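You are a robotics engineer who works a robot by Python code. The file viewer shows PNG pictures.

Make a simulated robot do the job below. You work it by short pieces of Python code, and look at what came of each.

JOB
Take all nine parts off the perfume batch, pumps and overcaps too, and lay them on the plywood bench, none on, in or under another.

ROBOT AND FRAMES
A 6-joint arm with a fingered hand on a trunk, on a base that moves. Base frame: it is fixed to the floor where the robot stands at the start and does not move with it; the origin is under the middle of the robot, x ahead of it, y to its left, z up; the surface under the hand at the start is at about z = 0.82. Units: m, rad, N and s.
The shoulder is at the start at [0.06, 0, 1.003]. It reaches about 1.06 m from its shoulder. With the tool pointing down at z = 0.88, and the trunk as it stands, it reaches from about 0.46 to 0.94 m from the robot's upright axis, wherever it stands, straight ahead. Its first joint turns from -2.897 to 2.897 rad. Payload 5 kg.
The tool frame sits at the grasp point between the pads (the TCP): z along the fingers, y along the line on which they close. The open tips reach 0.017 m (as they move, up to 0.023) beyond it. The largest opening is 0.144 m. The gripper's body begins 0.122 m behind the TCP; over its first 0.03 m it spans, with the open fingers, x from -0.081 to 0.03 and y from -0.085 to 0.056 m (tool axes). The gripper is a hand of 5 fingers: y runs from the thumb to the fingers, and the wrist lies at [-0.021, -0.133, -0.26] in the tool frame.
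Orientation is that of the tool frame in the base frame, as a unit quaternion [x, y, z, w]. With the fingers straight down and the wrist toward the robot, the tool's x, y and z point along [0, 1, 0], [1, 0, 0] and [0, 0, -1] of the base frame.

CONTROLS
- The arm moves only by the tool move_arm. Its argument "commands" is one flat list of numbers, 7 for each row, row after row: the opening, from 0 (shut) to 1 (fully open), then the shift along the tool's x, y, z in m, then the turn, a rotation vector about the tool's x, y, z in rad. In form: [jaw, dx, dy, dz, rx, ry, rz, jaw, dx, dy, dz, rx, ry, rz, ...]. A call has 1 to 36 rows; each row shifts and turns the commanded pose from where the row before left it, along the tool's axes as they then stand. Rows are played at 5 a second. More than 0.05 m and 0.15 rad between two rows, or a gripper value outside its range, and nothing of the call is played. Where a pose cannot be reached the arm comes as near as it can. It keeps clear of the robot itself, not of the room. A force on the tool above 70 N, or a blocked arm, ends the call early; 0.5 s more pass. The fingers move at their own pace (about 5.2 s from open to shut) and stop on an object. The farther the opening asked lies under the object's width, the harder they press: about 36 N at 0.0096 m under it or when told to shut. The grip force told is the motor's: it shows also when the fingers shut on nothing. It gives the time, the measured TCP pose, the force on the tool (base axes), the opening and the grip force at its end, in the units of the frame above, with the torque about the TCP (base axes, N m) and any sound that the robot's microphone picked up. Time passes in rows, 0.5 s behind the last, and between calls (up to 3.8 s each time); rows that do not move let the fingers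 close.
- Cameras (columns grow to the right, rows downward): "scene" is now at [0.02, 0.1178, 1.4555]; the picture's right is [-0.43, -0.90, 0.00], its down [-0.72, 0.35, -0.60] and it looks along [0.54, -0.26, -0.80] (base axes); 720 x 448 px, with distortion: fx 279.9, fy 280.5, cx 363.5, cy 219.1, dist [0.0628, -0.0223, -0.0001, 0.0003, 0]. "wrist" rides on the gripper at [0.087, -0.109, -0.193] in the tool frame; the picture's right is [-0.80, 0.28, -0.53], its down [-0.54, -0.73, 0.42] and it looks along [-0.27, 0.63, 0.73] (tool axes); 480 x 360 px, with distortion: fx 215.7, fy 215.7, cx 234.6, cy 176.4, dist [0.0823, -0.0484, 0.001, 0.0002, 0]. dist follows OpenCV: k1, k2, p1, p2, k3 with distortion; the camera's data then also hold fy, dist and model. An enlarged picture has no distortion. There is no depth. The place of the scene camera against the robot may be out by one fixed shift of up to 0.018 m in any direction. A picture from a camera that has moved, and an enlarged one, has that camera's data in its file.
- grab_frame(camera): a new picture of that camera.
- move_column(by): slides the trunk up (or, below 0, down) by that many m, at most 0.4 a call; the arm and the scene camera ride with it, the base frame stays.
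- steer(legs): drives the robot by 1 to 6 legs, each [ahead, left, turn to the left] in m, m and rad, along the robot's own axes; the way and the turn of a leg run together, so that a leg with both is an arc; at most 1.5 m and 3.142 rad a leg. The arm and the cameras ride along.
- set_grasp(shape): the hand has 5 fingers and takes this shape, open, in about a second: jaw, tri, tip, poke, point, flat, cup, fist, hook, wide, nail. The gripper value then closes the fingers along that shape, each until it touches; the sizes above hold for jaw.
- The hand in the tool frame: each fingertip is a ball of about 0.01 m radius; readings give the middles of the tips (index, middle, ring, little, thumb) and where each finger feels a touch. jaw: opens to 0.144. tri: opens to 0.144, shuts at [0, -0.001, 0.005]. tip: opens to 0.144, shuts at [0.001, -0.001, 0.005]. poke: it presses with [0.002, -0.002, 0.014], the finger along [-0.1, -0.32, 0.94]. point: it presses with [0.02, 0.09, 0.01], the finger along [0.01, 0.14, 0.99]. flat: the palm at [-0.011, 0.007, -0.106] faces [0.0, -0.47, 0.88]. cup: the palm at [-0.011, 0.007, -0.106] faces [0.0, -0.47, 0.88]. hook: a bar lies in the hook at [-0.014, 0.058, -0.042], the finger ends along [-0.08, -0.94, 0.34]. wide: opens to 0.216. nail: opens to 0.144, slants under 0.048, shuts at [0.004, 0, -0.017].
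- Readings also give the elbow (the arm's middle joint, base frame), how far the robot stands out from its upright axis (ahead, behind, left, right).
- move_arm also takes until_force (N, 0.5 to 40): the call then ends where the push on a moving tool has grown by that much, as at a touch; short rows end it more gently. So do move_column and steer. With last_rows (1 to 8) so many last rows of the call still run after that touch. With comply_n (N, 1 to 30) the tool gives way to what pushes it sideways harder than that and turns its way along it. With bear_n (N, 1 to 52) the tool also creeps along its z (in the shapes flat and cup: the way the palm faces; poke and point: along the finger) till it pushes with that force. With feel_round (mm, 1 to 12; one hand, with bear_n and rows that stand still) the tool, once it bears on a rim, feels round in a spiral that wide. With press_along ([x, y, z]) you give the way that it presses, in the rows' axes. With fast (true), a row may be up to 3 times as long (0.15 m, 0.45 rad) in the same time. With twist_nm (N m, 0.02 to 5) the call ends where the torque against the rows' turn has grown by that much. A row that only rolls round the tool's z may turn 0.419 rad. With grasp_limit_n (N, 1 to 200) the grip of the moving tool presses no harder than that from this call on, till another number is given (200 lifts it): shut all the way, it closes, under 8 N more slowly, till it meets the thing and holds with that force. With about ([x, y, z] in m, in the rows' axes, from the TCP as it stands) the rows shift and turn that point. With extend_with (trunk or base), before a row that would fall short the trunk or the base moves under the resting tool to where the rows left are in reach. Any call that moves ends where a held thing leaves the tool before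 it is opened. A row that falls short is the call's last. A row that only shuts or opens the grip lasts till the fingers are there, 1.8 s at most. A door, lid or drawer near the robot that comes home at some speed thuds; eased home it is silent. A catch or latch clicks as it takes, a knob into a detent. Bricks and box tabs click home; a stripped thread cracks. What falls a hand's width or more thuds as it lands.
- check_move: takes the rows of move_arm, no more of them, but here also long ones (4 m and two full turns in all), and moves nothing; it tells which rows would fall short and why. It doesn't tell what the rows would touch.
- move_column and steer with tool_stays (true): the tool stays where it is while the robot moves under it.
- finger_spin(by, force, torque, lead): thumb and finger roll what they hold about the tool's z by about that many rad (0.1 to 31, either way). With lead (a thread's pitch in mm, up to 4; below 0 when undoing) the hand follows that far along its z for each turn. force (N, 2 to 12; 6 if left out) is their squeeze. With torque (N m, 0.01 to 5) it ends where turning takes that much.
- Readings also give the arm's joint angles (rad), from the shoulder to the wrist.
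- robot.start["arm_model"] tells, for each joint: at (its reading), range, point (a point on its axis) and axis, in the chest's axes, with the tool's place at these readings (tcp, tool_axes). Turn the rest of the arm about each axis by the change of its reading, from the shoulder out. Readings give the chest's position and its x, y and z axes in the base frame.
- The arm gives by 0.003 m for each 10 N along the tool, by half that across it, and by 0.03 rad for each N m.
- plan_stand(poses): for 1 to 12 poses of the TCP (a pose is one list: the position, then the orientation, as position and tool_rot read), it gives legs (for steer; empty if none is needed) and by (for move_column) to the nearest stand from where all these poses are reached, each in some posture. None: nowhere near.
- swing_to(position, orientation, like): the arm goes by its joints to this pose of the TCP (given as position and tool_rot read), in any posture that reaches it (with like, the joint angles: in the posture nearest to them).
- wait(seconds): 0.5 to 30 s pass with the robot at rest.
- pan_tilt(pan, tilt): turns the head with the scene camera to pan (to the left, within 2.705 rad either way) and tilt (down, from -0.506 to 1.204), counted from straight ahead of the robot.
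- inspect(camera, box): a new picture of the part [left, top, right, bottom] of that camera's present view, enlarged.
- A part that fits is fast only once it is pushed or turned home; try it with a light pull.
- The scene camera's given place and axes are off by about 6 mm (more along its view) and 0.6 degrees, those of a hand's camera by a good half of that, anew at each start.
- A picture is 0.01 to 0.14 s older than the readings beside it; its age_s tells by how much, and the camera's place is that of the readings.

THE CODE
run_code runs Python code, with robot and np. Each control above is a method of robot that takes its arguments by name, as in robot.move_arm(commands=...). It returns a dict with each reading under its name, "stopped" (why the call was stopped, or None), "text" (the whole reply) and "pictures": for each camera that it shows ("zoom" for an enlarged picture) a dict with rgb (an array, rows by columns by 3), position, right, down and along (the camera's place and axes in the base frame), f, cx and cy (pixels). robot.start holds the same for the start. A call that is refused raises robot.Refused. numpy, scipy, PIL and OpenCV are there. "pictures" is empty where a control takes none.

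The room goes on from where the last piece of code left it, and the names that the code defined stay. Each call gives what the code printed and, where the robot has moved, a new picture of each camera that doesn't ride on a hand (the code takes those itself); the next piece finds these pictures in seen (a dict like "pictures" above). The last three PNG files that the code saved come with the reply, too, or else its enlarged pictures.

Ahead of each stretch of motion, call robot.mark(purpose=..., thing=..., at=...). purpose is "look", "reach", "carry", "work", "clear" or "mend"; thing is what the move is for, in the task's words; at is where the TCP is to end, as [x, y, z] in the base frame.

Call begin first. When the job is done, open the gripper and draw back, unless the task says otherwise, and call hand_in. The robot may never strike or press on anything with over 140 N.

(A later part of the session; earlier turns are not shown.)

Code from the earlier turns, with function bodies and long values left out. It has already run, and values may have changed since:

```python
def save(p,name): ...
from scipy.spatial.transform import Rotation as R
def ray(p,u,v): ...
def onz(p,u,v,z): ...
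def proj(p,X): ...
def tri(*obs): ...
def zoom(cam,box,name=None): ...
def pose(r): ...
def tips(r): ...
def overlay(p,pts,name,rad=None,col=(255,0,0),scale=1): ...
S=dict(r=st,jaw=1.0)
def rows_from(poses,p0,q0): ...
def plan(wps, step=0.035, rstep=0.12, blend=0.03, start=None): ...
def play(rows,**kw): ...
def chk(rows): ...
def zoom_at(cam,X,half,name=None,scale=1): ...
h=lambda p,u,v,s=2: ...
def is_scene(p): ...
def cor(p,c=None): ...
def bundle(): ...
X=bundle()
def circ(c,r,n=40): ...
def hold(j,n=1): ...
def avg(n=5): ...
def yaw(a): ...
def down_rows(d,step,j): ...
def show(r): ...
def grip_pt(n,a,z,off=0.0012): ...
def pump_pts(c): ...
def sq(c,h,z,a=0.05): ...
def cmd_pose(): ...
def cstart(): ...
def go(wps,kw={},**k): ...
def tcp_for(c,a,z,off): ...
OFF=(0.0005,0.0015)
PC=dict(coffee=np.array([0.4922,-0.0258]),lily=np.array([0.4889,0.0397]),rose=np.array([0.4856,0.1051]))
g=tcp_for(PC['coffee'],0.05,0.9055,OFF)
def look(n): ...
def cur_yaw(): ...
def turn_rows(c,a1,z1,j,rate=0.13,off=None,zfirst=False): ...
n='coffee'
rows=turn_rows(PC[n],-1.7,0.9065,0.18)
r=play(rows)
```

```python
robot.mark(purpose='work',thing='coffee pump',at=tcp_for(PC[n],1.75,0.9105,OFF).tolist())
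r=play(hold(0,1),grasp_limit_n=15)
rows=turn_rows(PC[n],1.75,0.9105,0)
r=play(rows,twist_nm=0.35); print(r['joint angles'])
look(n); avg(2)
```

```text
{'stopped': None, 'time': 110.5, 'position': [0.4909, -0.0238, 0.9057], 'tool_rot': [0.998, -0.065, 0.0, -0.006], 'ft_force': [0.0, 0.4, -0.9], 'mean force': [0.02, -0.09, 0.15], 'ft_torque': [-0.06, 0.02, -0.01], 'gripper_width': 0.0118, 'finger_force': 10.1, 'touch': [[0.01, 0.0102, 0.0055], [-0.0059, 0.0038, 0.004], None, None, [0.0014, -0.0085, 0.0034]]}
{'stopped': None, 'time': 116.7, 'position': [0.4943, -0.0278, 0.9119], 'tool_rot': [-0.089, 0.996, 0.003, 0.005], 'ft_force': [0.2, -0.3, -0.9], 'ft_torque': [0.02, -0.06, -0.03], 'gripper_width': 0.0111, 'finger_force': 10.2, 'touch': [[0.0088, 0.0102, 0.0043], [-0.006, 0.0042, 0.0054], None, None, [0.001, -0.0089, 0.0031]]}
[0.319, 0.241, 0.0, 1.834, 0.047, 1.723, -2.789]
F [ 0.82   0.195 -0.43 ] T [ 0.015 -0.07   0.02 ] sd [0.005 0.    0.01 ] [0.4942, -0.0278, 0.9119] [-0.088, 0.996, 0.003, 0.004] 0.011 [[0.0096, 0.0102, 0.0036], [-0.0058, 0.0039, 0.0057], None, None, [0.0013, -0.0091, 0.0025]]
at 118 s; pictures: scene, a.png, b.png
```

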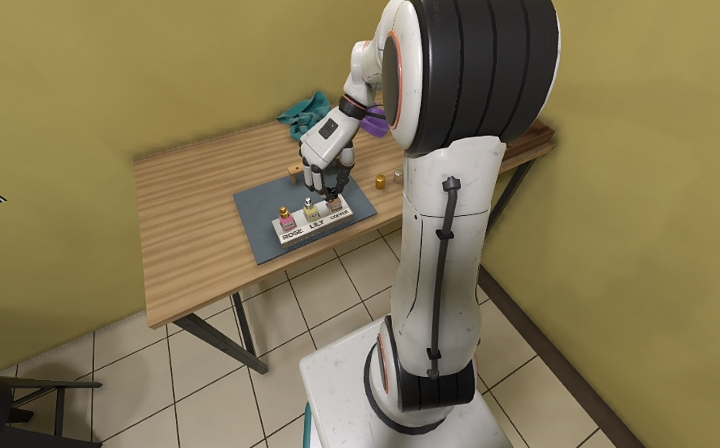

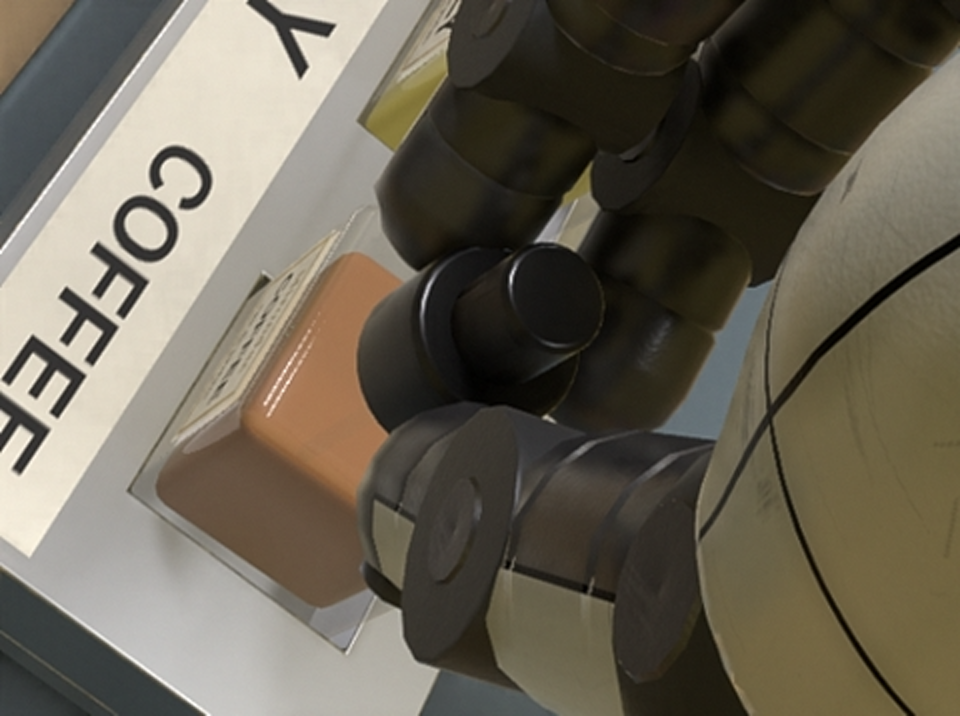

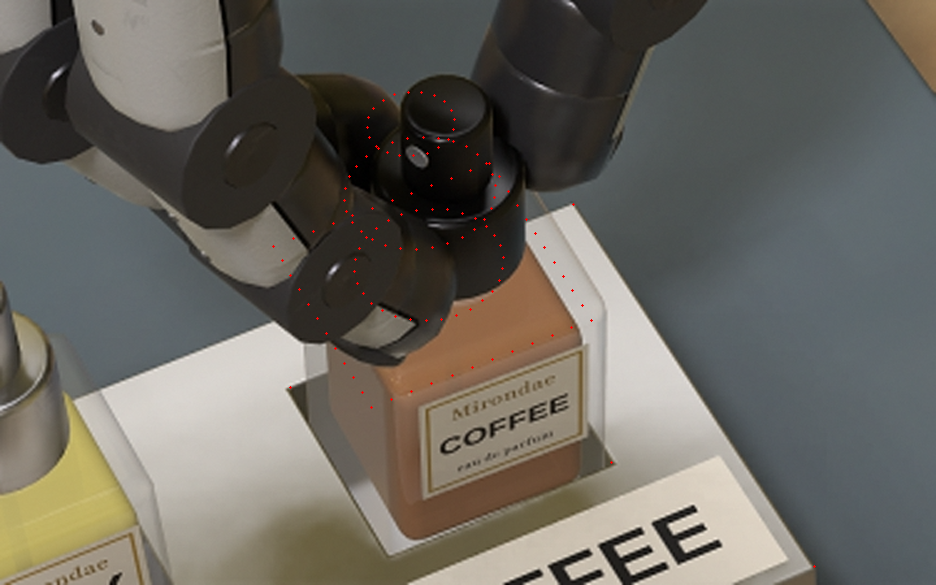

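```python
OFF=(0.001,0.001)
robot.mark(purpose='work',thing='coffee pump',at=tcp_for(PC[n],-1.7,0.908,OFF).tolist())
r=go([(tcp_for(PC[n],cur_yaw(),0.908,OFF),None,0)],step=0.005)
r=play(hold(0.19,1))
r=play(turn_rows(PC[n],-1.7,0.908,0.19))
look(n)
z=zoom_at('wrist',np.r_[PC[n],0.9],40); overlay(cor(z),np.vstack([pump_pts(PC[n]),sq(PC[n],0.017,0.884)]),'c.png',scale=2)
```

```text
{'stopped': None, 'time': 118.2, 'position': [0.4933, -0.0255, 0.9089], 'tool_rot': [-0.088, 0.996, 0.004, 0.003], 'ft_force': [1.8, 0.2, 0.4], 'ft_torque': [0.01, -0.06, -0.03], 'gripper_width': 0.0111, 'finger_force': 10.4, 'touch': [[0.0095, 0.0091, 0.0043], [-0.0055, 0.0039, 0.0047], None, None, [0.0013, -0.0087, 0.003]]}
{'stopped': None, 'time': 119.7, 'position': [0.4934, -0.0275, 0.908], 'tool_rot': [-0.088, 0.996, 0.003, 0.003], 'ft_force': [0.5, -0.2, 0.5], 'mean force': [0.67, 0.21, 0.39], 'ft_torque': [-0.01, -0.02, -0.03], 'gripper_width': 0.03, 'finger_force': 0.0}
{'stopped': None, 'time': 125.8, 'position': [0.4919, -0.0241, 0.9094], 'tool_rot': [0.998, -0.063, 0.0, -0.003], 'ft_force': [0.0, -0.8, 0.7], 'ft_torque': [0.01, 0.01, 0.02], 'gripper_width': 0.0288, 'finger_force': 0.0}
at 126 s; pictures: scene, a.png, b.png, c.png
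```

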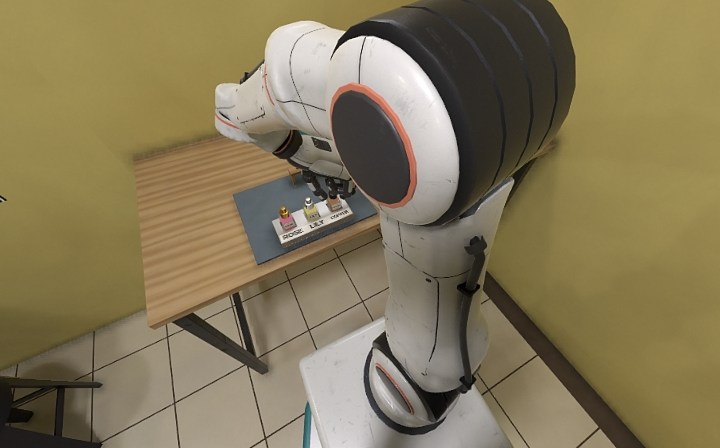

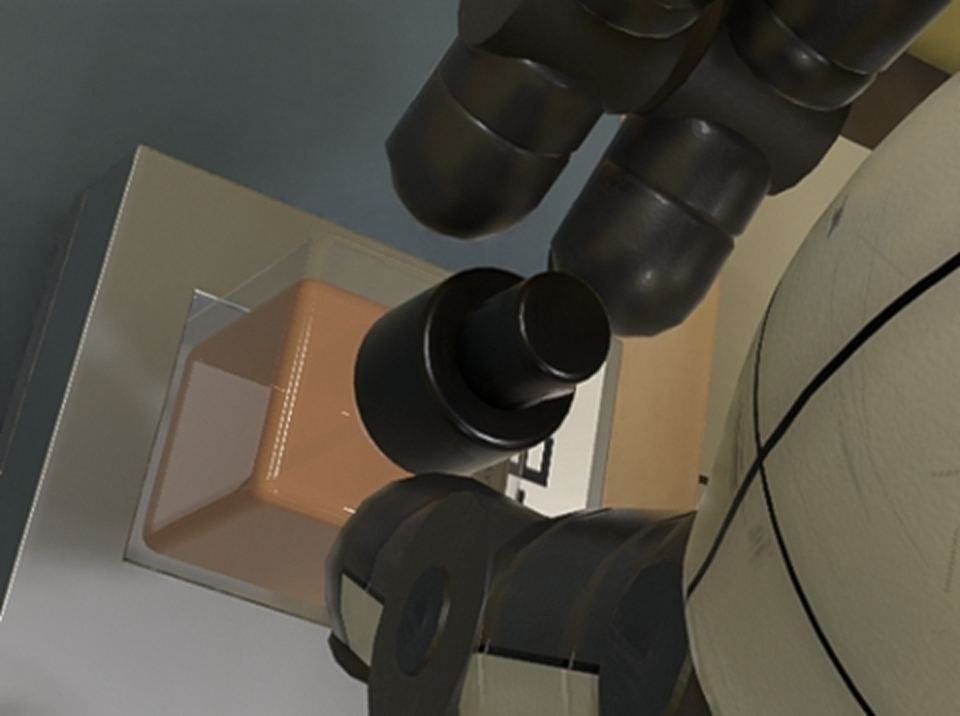

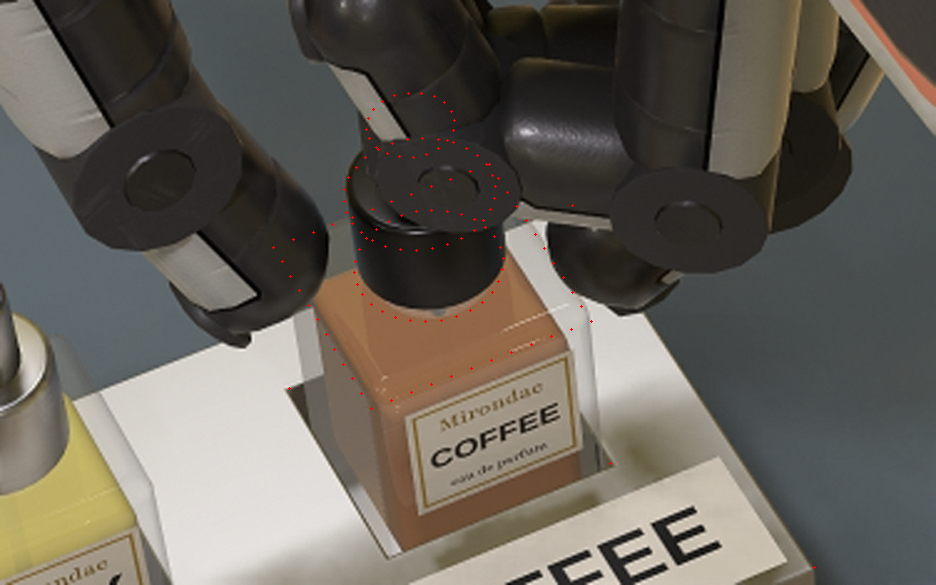

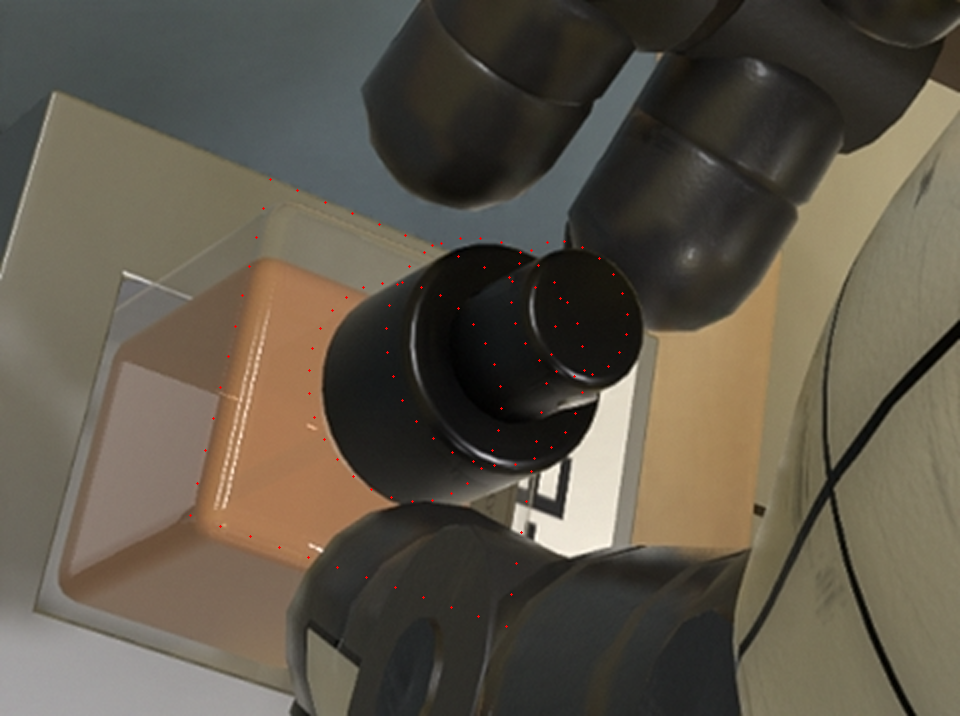

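```python
robot.mark(purpose='work',thing='coffee pump',at=tcp_for(PC[n],1.75,0.9125,OFF).tolist())
r=play(hold(0,1),grasp_limit_n=15)
r=play(turn_rows(PC[n],1.75,0.9125,0),twist_nm=0.35)
look(n)
```

```text
{'stopped': None, 'time': 128.0, 'position': [0.4919, -0.0243, 0.9093], 'tool_rot': [0.998, -0.062, 0.0, -0.004], 'ft_force': [-0.2, 0.6, 2.1], 'mean force': [0.04, 0.15, 0.33], 'ft_torque': [0.01, 0.04, -0.03], 'gripper_width': 0.0108, 'finger_force': 10.6, 'touch': [[0.0092, 0.0093, 0.0055], [-0.0065, 0.0068, 0.0056], None, None, [0.0004, -0.01, 0.0051]]}
{'stopped': None, 'time': 134.9, 'position': [0.4923, -0.0258, 0.9134], 'tool_rot': [-0.088, 0.996, 0.003, 0.005], 'ft_force': [1.9, 0.2, -0.1], 'ft_torque': [0.03, -0.06, -0.03], 'gripper_width': 0.0091, 'finger_force': 15.0, 'touch': [[0.0086, 0.0088, 0.0047], [-0.0064, 0.0079, 0.0065], None, None, [0.0002, -0.0091, 0.0042]]}
at 135 s; pictures: scene, a.png, b.png
```

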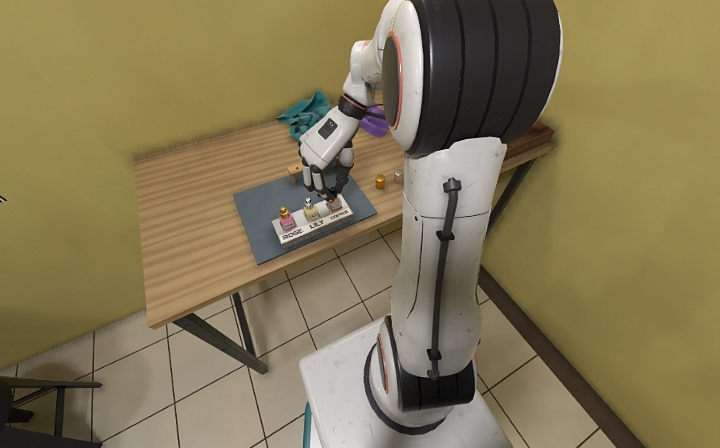

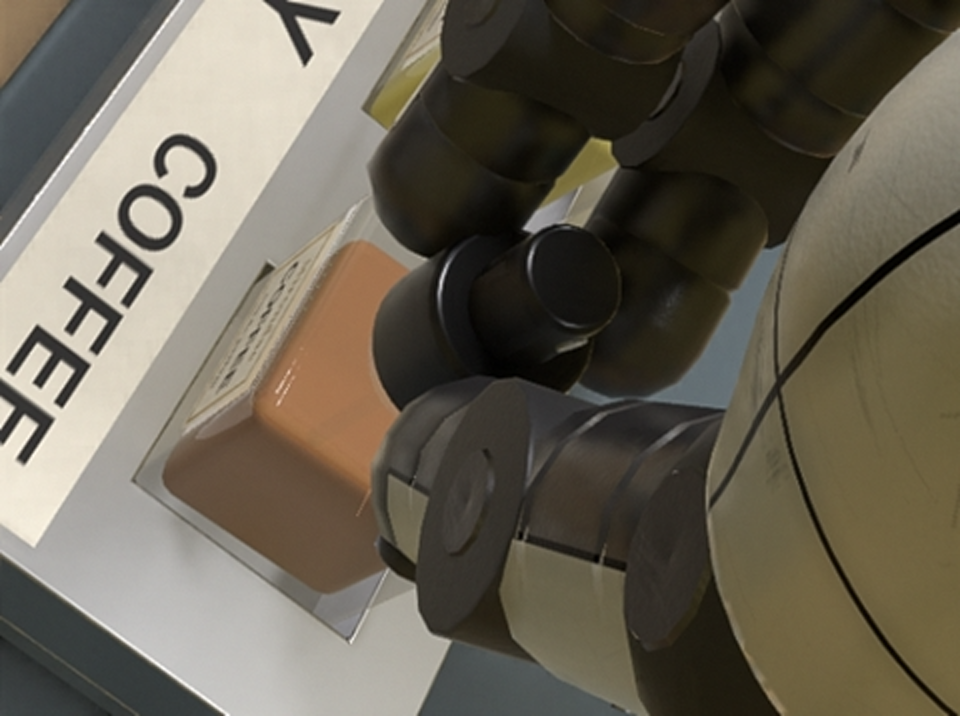

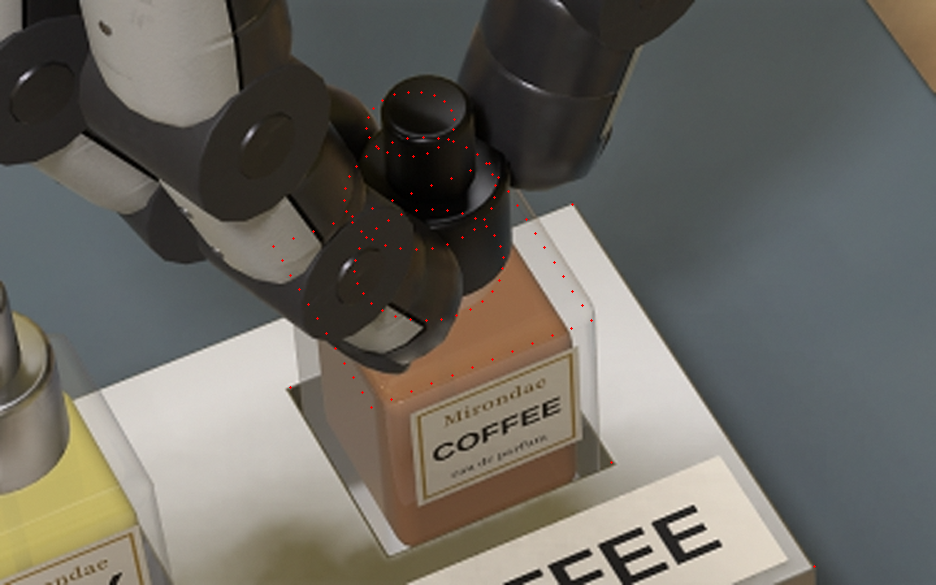

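```python
r=go([(tcp_for(PC[n],cur_yaw(),0.9165,OFF),None,0)],step=0.005)
look(n); avg(2)
```

```text
{'stopped': None, 'time': 135.5, 'position': [0.493, -0.0281, 0.9177], 'tool_rot': [-0.088, 0.996, 0.003, 0.004], 'ft_force': [0.1, 0.0, -0.3], 'ft_torque': [-0.01, -0.03, 0.02], 'gripper_width': 0.0095, 'finger_force': 15.0, 'touch': [[0.0087, 0.0089, 0.005], [-0.0062, 0.0068, 0.0048], None, None, [0.0007, -0.0088, 0.0036]]}
F [ 0.805  0.075 -0.99 ] T [ 0.    -0.035  0.   ] sd [0.01  0.005 0.01 ] [0.4931, -0.0281, 0.9174] [-0.088, 0.996, 0.003, 0.004] 0.0094 [[0.0092, 0.0085, 0.0049], [-0.0059, 0.0071, 0.0049], None, None, [0.0009, -0.0096, 0.0034]]
at 137 s; pictures: scene, a.png, b.png
```

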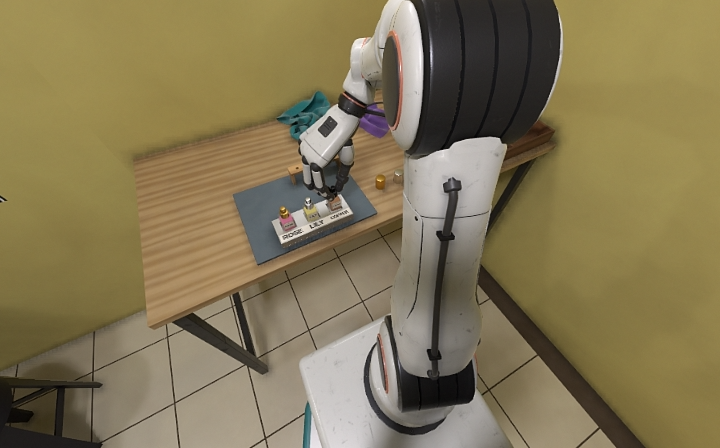

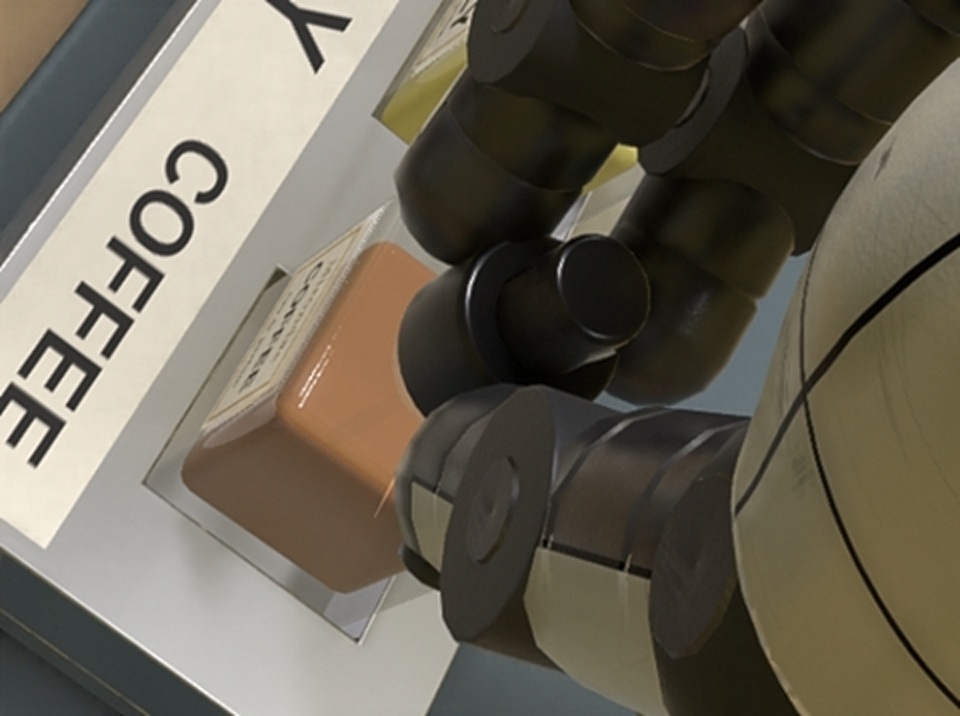

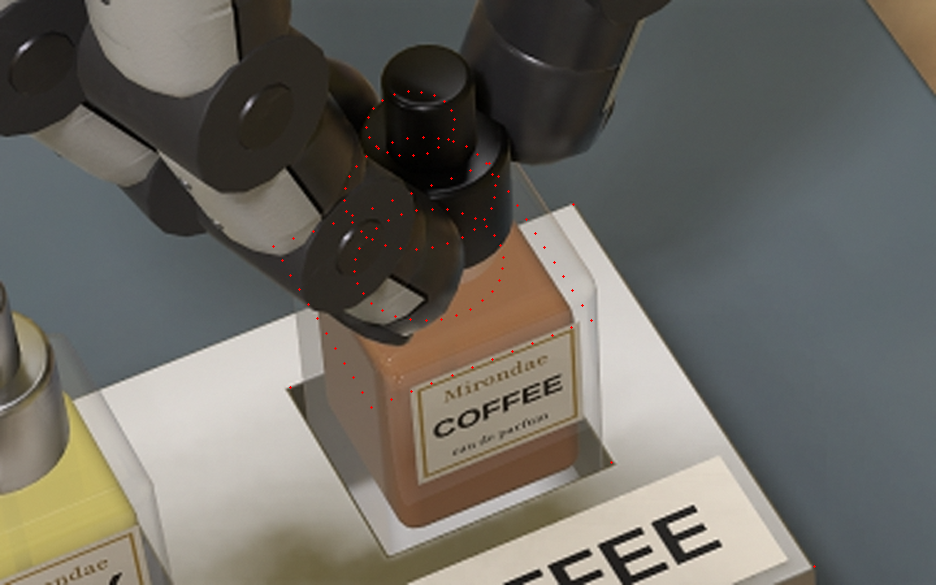

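```python
def rewind(n,z,a0=-1.7,j=0.19):
    robot.mark(purpose='work',thing=n+' pump',at=tcp_for(PC[n],a0,z,OFF).tolist())
    play(hold(j,1))
    return play(turn_rows(PC[n],a0,z,j))
def stroke(n,z,a1=1.75,f=15):
    robot.mark(purpose='work',thing=n+' pump',at=tcp_for(PC[n],a1,z,OFF).tolist())
    r=play(hold(0,1),grasp_limit_n=f)
    t=r.get('touch'); assert t and t[0] and t[1] and t[4]
    return play(turn_rows(PC[n],a1,z,0),twist_nm=0.4)
r=go([(tcp_for(PC[n],cur_yaw(),0.9102,OFF),None,0)],step=0.005)
r=rewind(n,0.9095)
r=stroke(n,0.9155)
look(n)
```

```text
{'stopped': None, 'time': 137.4, 'position': [0.4935, -0.0261, 0.9099], 'tool_rot': [-0.09, 0.996, 0.004, 0.003], 'ft_force': [1.0, 0.4, -0.4], 'ft_torque': [-0.01, -0.04, 0.03], 'gripper_width': 0.0094, 'finger_force': 14.5, 'touch': [[0.0093, 0.0094, 0.0044], [-0.0056, 0.0065, 0.0047], None, None, [0.0018, -0.0093, 0.0039]]}
{'stopped': None, 'time': 138.9, 'position': [0.4931, -0.0263, 0.9096], 'tool_rot': [-0.088, 0.996, 0.003, 0.003], 'ft_force': [-0.1, 0.4, -1.2], 'mean force': [0.54, 0.09, 0.18], 'ft_torque': [0.0, 0.01, 0.0], 'gripper_width': 0.0281, 'finger_force': 0.2}
{'stopped': None, 'time': 145.7, 'position': [0.4928, -0.0249, 0.9091], 'tool_rot': [0.998, -0.061, 0.002, -0.002], 'ft_force': [0.7, 0.4, -0.4], 'ft_torque': [0.01, 0.03, 0.02], 'gripper_width': 0.0281, 'finger_force': 0.0}
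{'stopped': None, 'time': 147.4, 'position': [0.4929, -0.0247, 0.909], 'tool_rot': [0.998, -0.061, 0.003, -0.002], 'ft_force': [0.5, 0.4, 0.0], 'mean force': [-0.17, -0.05, 0.17], 'ft_torque': [0.04, -0.02, -0.01], 'gripper_width': 0.0102, 'finger_force': 15.4, 'touch': [[0.0091, 0.0087, 0.0056], [-0.0057, 0.0059, 0.0048], None, None, [0.0021, -0.0108, 0.0039]]}
{'stopped': None, 'time': 153.6, 'position': [0.4933, -0.0257, 0.9148], 'tool_rot': [-0.088, 0.996, 0.004, 0.005], 'ft_force': [0.7, 1.5, -0.2], 'ft_torque': [0.03, 0.01, -0.01], 'gripper_width': 0.0075, 'finger_force': 15.2, 'touch': [[0.009, 0.007, 0.0055], [-0.0061, 0.0051, 0.0048], None, None, [0.0011, -0.0109, 0.0035]]}
at 154 s; pictures: scene, a.png, b.png
```

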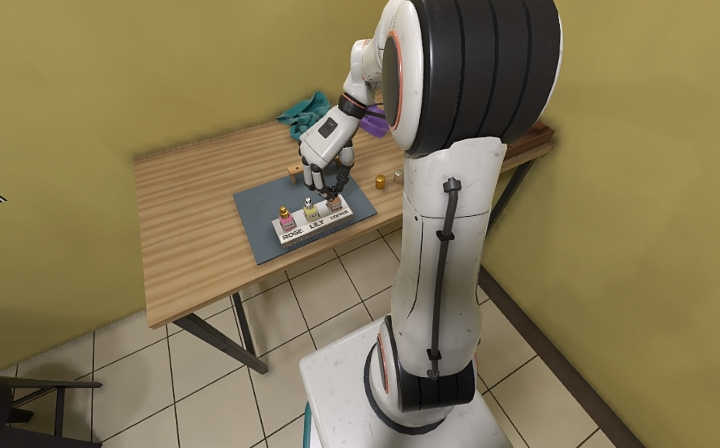

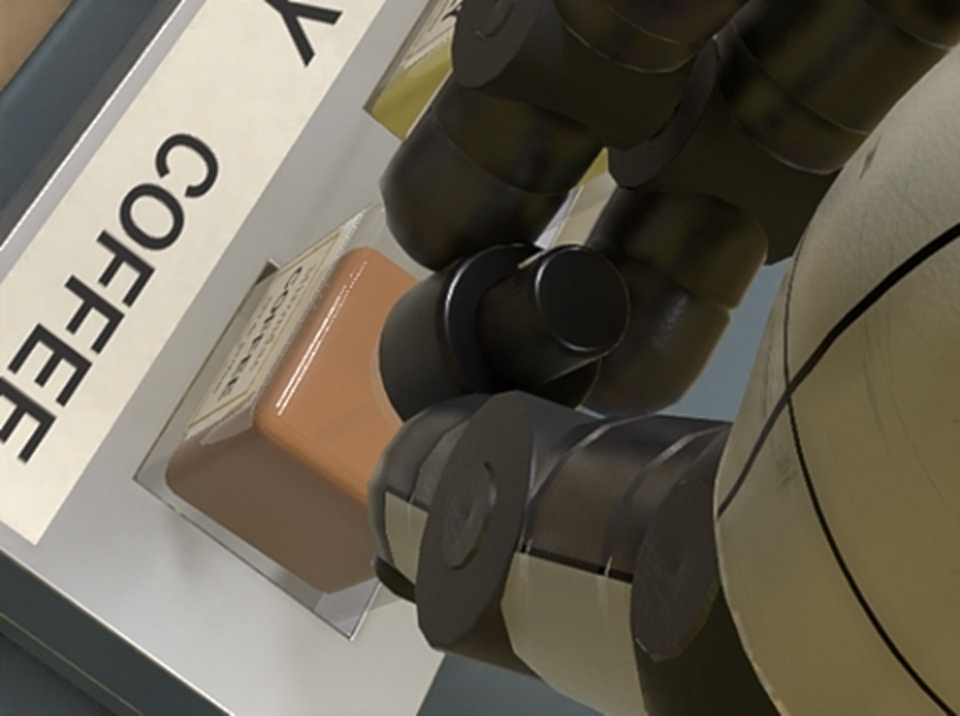

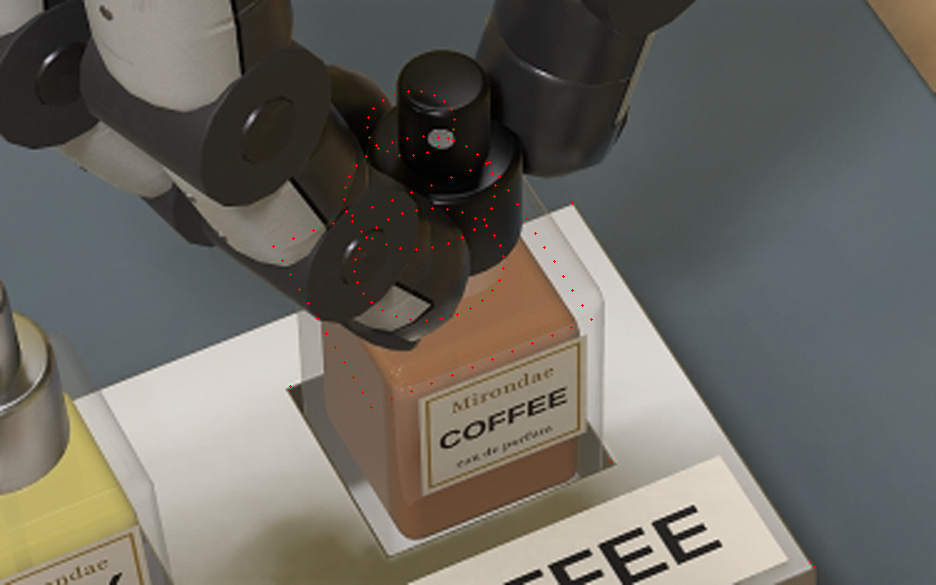

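```python
r=show(robot.wait(seconds=1.5))
z=zoom_at('wrist',np.r_[PC[n],0.89],25,'a.png',2)
```

```text
{'stopped': None, 'time': 155.1, 'position': [0.4933, -0.0257, 0.9146], 'tool_rot': [-0.087, 0.996, 0.004, 0.004], 'ft_force': [0.4, 0.8, -1.8], 'mean force': [0.07, 0.62, -0.69], 'ft_torque': [0.0, 0.0, -0.02], 'gripper_width': 0.0079, 'finger_force': 14.8, 'touch': [[0.0088, 0.007, 0.006], [-0.0062, 0.0055, 0.0048], None, None, [0.0007, -0.0099, 0.0042]]}
at 155 s; pictures: scene, a.png
```

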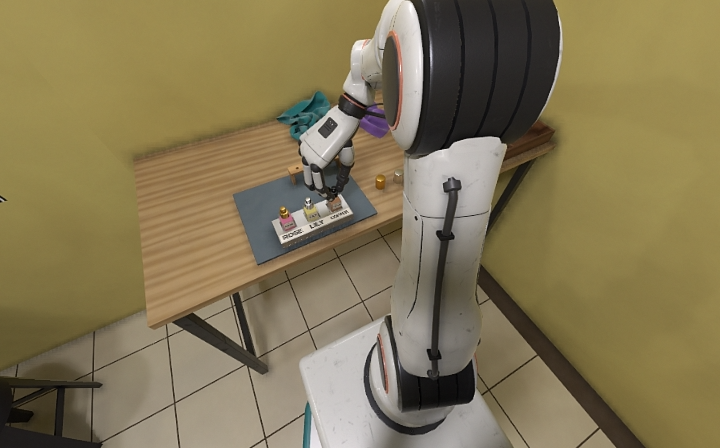

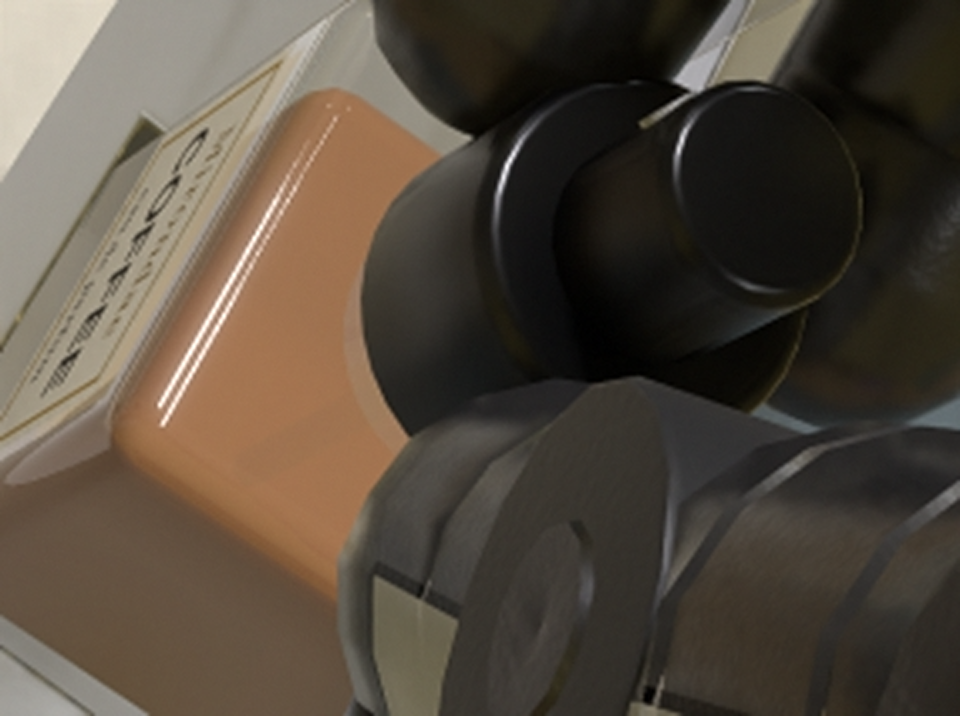

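```python
OFF=(0.001,0.0003)
r=go([(tcp_for(PC[n],cur_yaw(),0.9107,OFF),None,0)],step=0.005)
r=rewind(n,0.9108)
r=stroke(n,0.917)
look(n); r=show(robot.wait(seconds=1))
```

```text
{'stopped': None, 'time': 155.6, 'position': [0.493, -0.0253, 0.9109], 'tool_rot': [-0.087, 0.996, 0.004, 0.004], 'ft_force': [0.1, 0.1, -0.3], 'ft_torque': [0.01, 0.01, -0.01], 'gripper_width': 0.0084, 'finger_force': 14.7, 'touch': [[0.009, 0.008, 0.0049], [-0.0056, 0.005, 0.0047], None, None, [0.0011, -0.0111, 0.004]]}
{'stopped': None, 'time': 157.1, 'position': [0.4926, -0.0257, 0.9112], 'tool_rot': [-0.087, 0.996, 0.005, 0.004], 'ft_force': [-0.3, 0.2, -0.4], 'mean force': [0.2, 0.38, 0.07], 'ft_torque': [0.02, -0.02, 0.01], 'gripper_width': 0.027, 'finger_force': 0.0}
{'stopped': None, 'time': 163.3, 'position': [0.4909, -0.0262, 0.9117], 'tool_rot': [0.998, -0.063, 0.0, -0.004], 'ft_force': [1.0, -0.3, 0.2], 'ft_torque': [0.0, 0.01, 0.02], 'gripper_width': 0.027, 'finger_force': 0.1}
{'stopped': None, 'time': 165.0, 'position': [0.4906, -0.0261, 0.9113], 'tool_rot': [0.998, -0.063, 0.0, -0.004], 'ft_force': [0.0, -0.6, -0.4], 'mean force': [-0.11, 0.11, 0.02], 'ft_torque': [0.0, 0.02, 0.01], 'gripper_width': 0.0099, 'finger_force': 10.8, 'touch': [[0.0092, 0.0072, 0.0041], [-0.0058, 0.0048, 0.0048], None, None, [0.0016, -0.0108, 0.0043]]}
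{'stopped': None, 'time': 171.2, 'position': [0.4934, -0.0272, 0.9166], 'tool_rot': [-0.087, 0.996, 0.004, 0.002], 'ft_force': [-0.3, 0.3, 0.3], 'ft_torque': [0.01, 0.02, 0.03], 'gripper_width': 0.0082, 'finger_force': 10.9, 'touch': [[0.0089, 0.0091, 0.005], [-0.0055, 0.0052, 0.0043], None, None, [0.001, -0.0096, 0.004]]}
{'stopped': None, 'time': 172.3, 'position': [0.4935, -0.0267, 0.9161], 'tool_rot': [-0.087, 0.996, 0.004, 0.003], 'ft_force': [-0.5, 0.5, 0.1], 'mean force': [0.18, 0.06, 0.07], 'ft_torque': [0.0, -0.02, -0.01], 'gripper_width': 0.0075, 'finger_force': 10.9, 'touch': [[0.0087, 0.0082, 0.0044], [-0.0056, 0.0052, 0.004], None, None, [0.001, -0.0101, 0.0037]]}
at 172 s; pictures: scene, a.png, b.png
```

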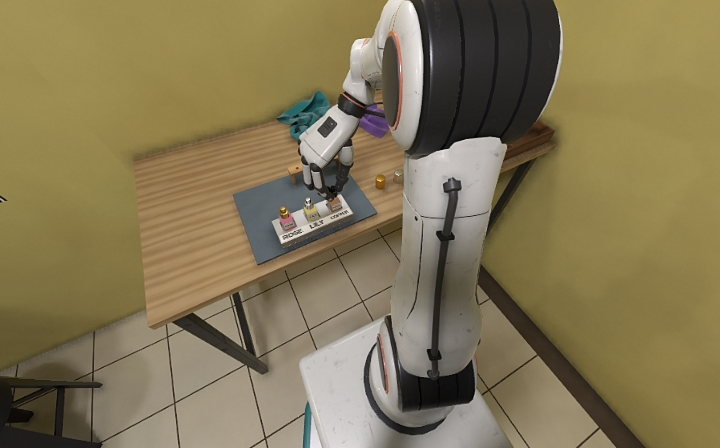

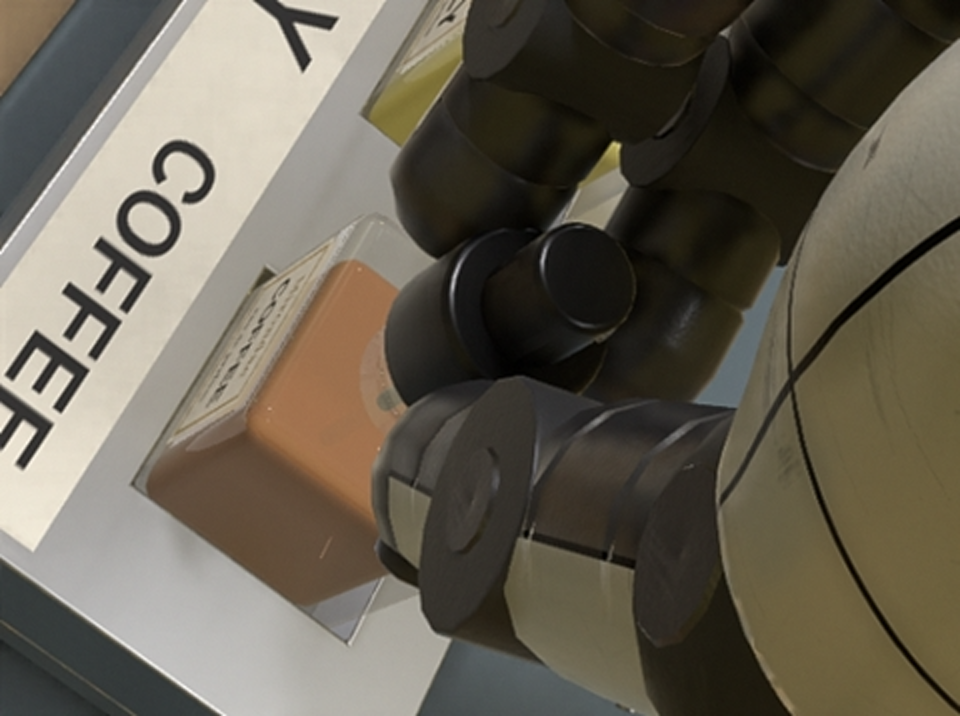

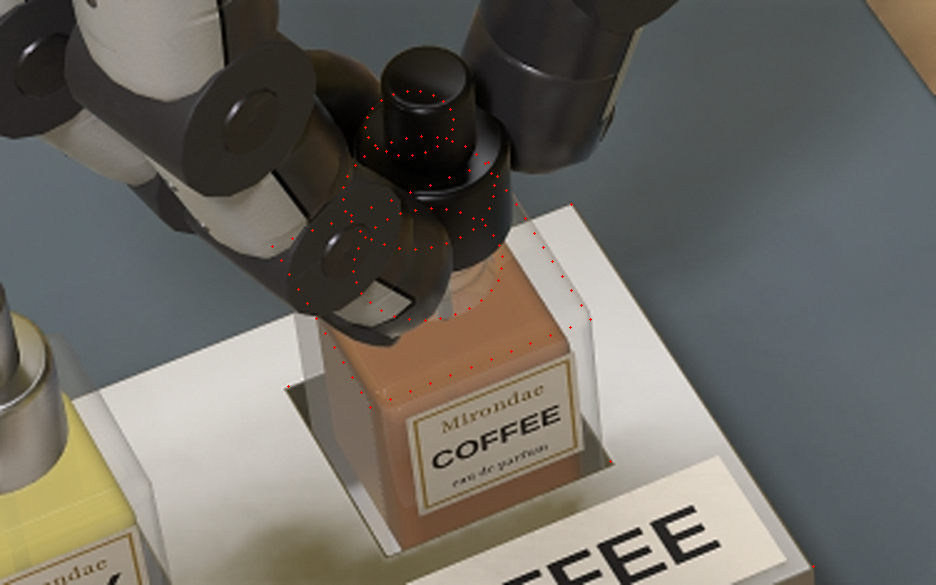

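```python
robot.mark(purpose='carry',thing='coffee pump',at=[0.72,0.32,0.838])
r=go([(tcp_for(PC[n],cur_yaw(),0.985,OFF),None,0)],step=0.012,kw=dict(until_force=4))
zs=zoom_at('scene',np.r_[PC[n],0.945],42,'a.png',1.4)
zw_=zoom_at('wrist',np.r_[PC[n],0.95],55,'b.png',2)
```

```text
{'stopped': None, 'time': 175.5, 'position': [0.4943, -0.0264, 0.9847], 'tool_rot': [-0.087, 0.996, 0.003, 0.003], 'ft_force': [0.3, 0.0, -0.3], 'ft_torque': [-0.01, -0.03, 0.02], 'gripper_width': 0.0092, 'finger_force': 10.1, 'touch': [[0.0093, 0.0077, 0.004], [-0.0057, 0.0054, 0.0044], None, None, [0.0021, -0.0097, 0.0033]]}
at 176 s; pictures: scene, a.png, b.png
```

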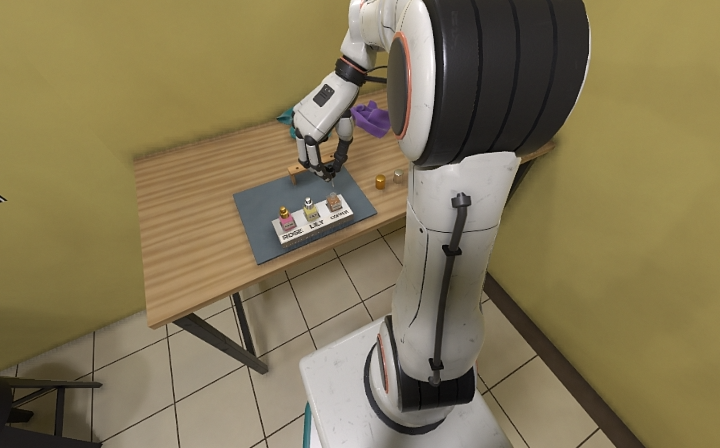

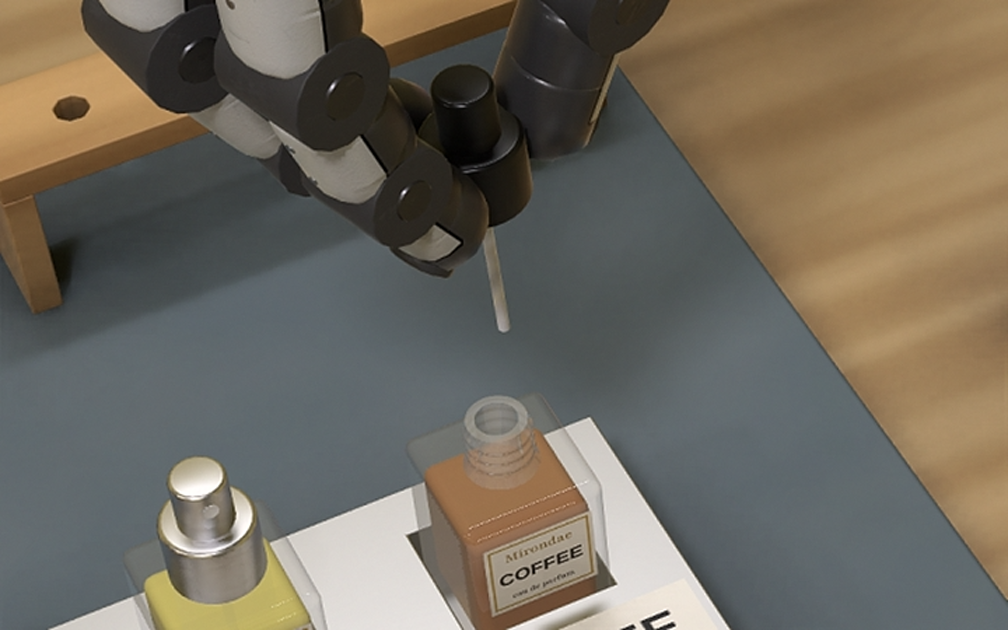

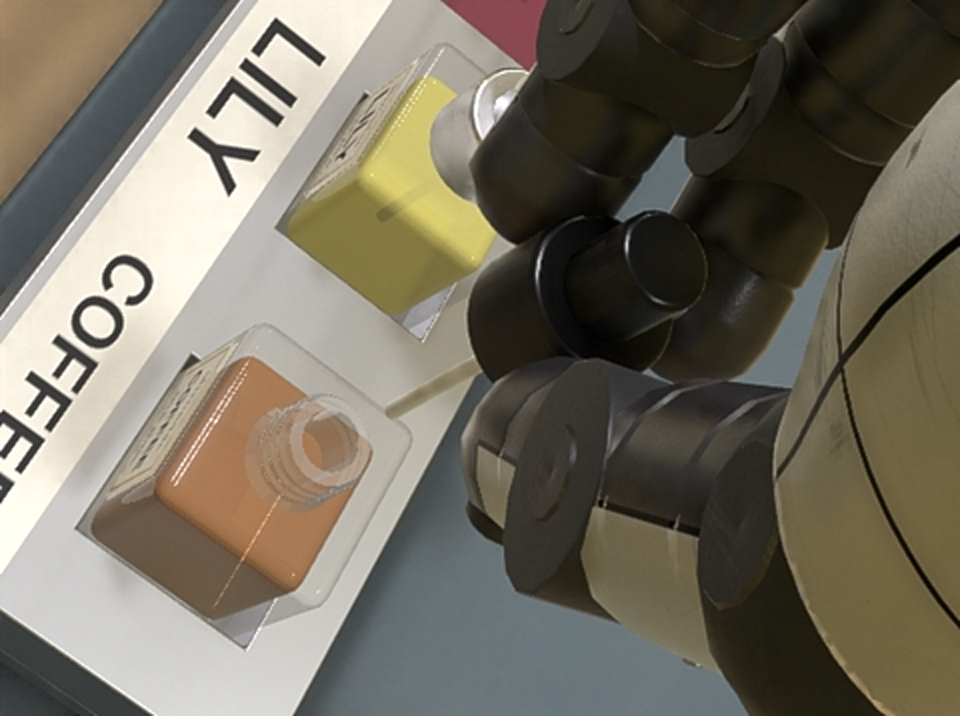

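```python
tp,e=tri((cor(zs),504/1.4,330/1.4),h(cor(zw_),391,412)); hd,e2=tri((cor(zs),461/1.4,88/1.4),h(cor(zw_),666,258))
p,q=pose(S['r']); print(tp,e,q.inv().apply(tp-p)); print(hd,e2,q.inv().apply(hd-p))
def layrot(a,phi): return yaw(a)*R.from_rotvec([0,-phi,0])
Q=layrot(1.0,np.radians(55)); print(Q.as_matrix())
t=np.array([0.76,0.32,0.846])
for nm,v in dict(cam=[0.087,-0.109,-0.193],wrist=[-0.021,-0.133,-0.26],tube=q.inv().apply(tp-p)).items(): print(nm,t+Q.apply(v))
rows=plan([([0.54,0.08,1.01],yaw(1.55),0),([0.66,0.27,0.99],layrot(1.2,0.5),0),(t+[0,0,0.06],Q,0),(t+[0,0,0.02],Q,0)],step=0.03,rstep=0.11,start=cstart()); print(len(rows)); chk(rows)
for x in (0.67,0.58):
    t2=np.array([x,0.32,0.846]); chk(plan([([0.54,0.08,1.01],yaw(1.55),0),([x-0.03,0.27,0.99],layrot(1.2,0.5),0),(t2+[0,0,0.06],Q,0),(t2,Q,0)],step=0.03,rstep=0.11,start=cstart()))
```

```text
[ 0.4919 -0.0294  0.9278] [np.float64(0.0013252645920884755), np.float64(0.0013252645920885022)] [ 0.0033 -0.0028  0.0569]
[ 0.4912 -0.0266  0.9978] [np.float64(0.0014388335375374811), np.float64(0.0014388335375375922)] [ 0.003   0.0004 -0.0131]
[[-0.4826  0.5403  0.6893]
 [ 0.3099  0.8415 -0.4426]
 [-0.8192 -0.     -0.5736]]
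cam [0.5261 0.3407 0.8854]
wrist [0.5191 0.3166 1.0123]
tube [0.7961 0.2935 0.8107]
19
every row is in reach
fingertips at the last pose, as now bent (base frame): [[0.763, 0.334, 0.852], [0.772, 0.322, 0.873], [0.707, 0.346, 0.948], [0.71, 0.343, 0.966], [0.75, 0.303, 0.863]]
every row is in reach
fingertips at the last pose, as now bent (base frame): [[0.673, 0.334, 0.832], [0.682, 0.322, 0.853], [0.617, 0.346, 0.928], [0.62, 0.343, 0.946], [0.66, 0.303, 0.843]]
every row is in reach
fingertips at the last pose, as now bent (base frame): [[0.583, 0.333, 0.832], [0.593, 0.322, 0.854], [0.528, 0.345, 0.928], [0.531, 0.342, 0.946], [0.571, 0.302, 0.844]]
at 176 s; pictures: scene
```

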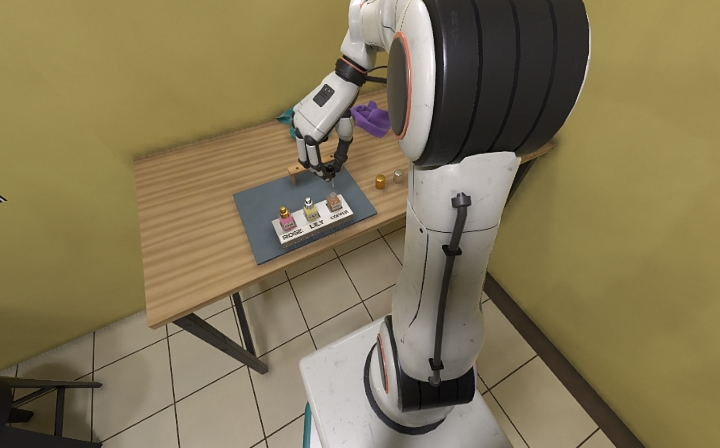

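```python
robot.mark(purpose='carry',thing='coffee pump',at=t.tolist())
r=play(rows); print(r['joint angles'])
zs=zoom_at('scene',t+[-0.08,0,0.03],75,'a.png',1.3)
zw_=zoom_at('wrist',t+[0,0,0.015],70,'b.png',2)
```

```text
{'stopped': None, 'time': 181.4, 'position': [0.757, 0.3201, 0.8654], 'tool_rot': [0.246, 0.854, -0.128, 0.441], 'ft_force': [-1.1, -0.1, 0.3], 'ft_torque': [0.02, 0.01, 0.03], 'gripper_width': 0.0091, 'finger_force': 10.9, 'touch': [[0.0079, 0.0077, 0.0053], [-0.0061, 0.0048, 0.0044], None, None, [0.0007, -0.0098, 0.003]]}
[-0.602, 0.564, 0.0, 1.742, -2.208, 0.492, 1.033]
at 181 s; pictures: scene, a.png, b.png
```

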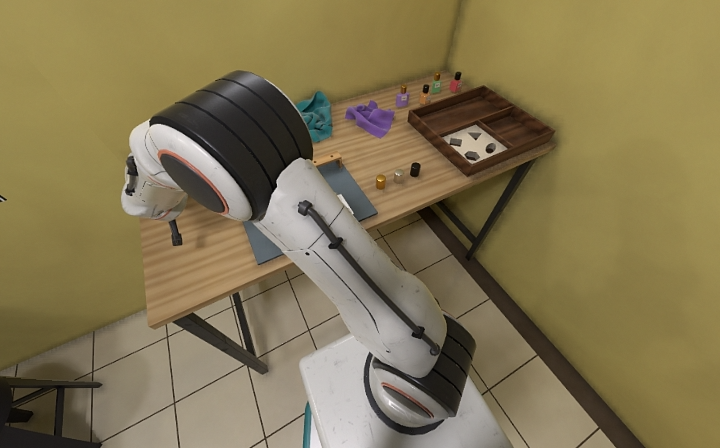

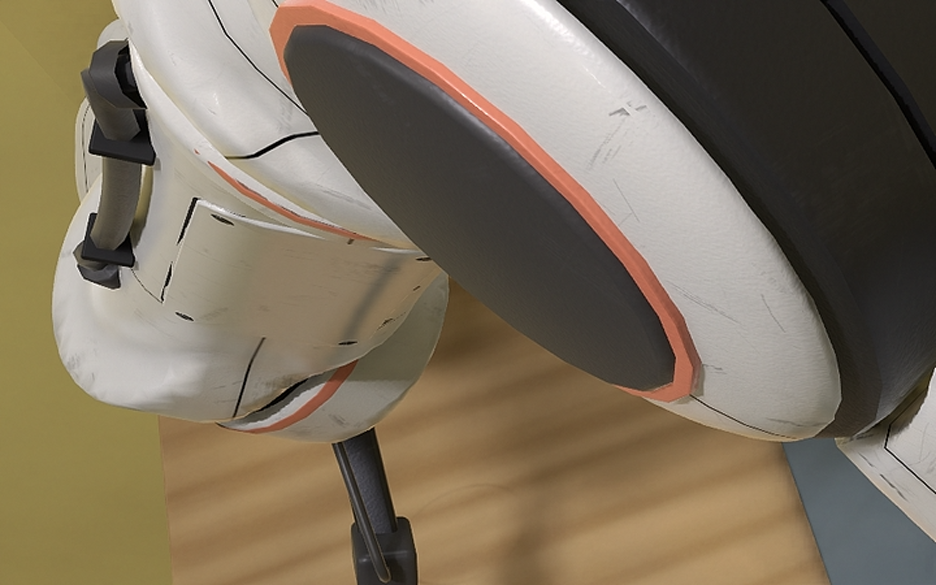

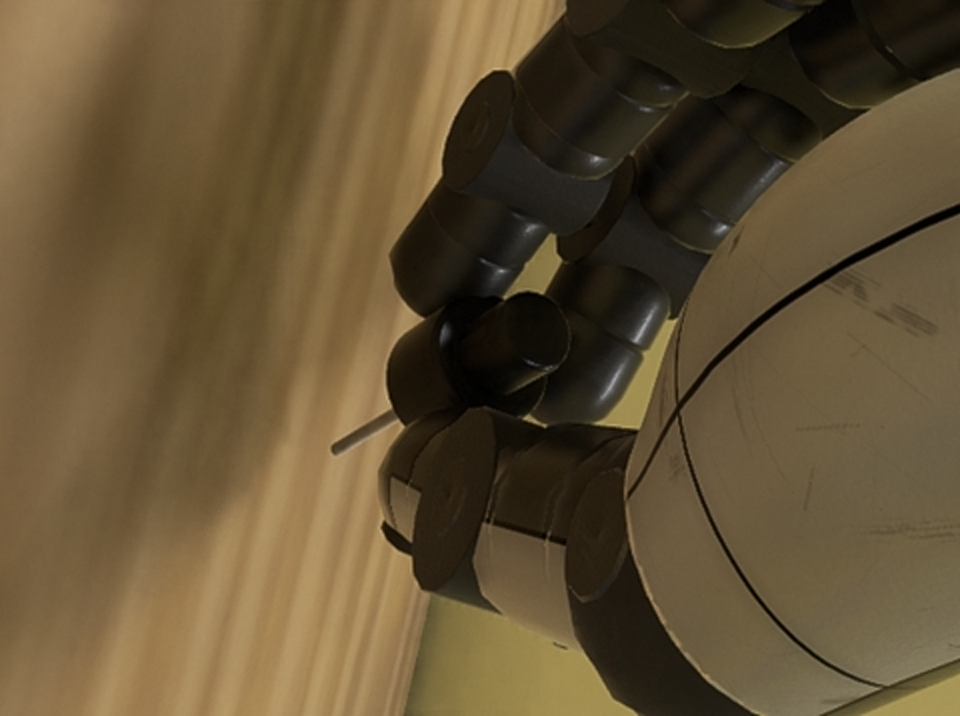

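```python
def lay_rows(z_touch=0.855,z_end=0.8445):
    p0,q0=cstart(); d=q0.apply([0,0,1]); d[2]=0; d/=np.linalg.norm(d)
    zs_=np.linspace(p0[2],z_end,int(np.ceil((p0[2]-z_end)/0.002))+1)[1:]
    return rows_from([(np.r_[p0[:2],z]-d*0.65*max(0,z_touch-z),q0,0) for z in zs_],p0,q0)
r=play(lay_rows(),until_force=3.5,grasp_limit_n=4)
zw_=zoom_at('wrist',pose(r)[0],70,'b.png',2)
```

```text
{'stopped': None, 'time': 184.0, 'position': [0.753, 0.325, 0.8455], 'tool_rot': [0.247, 0.853, -0.127, 0.442], 'ft_force': [0.7, -1.4, 4.3], 'ft_torque': [0.03, -0.08, 0.01], 'gripper_width': 0.0097, 'finger_force': 2.8, 'touch': [[0.0119, 0.0106, 0.0098], [-0.0055, 0.0061, 0.0069], None, None, [0.0016, -0.0106, 0.0032]]}
at 184 s; pictures: scene, b.png
```

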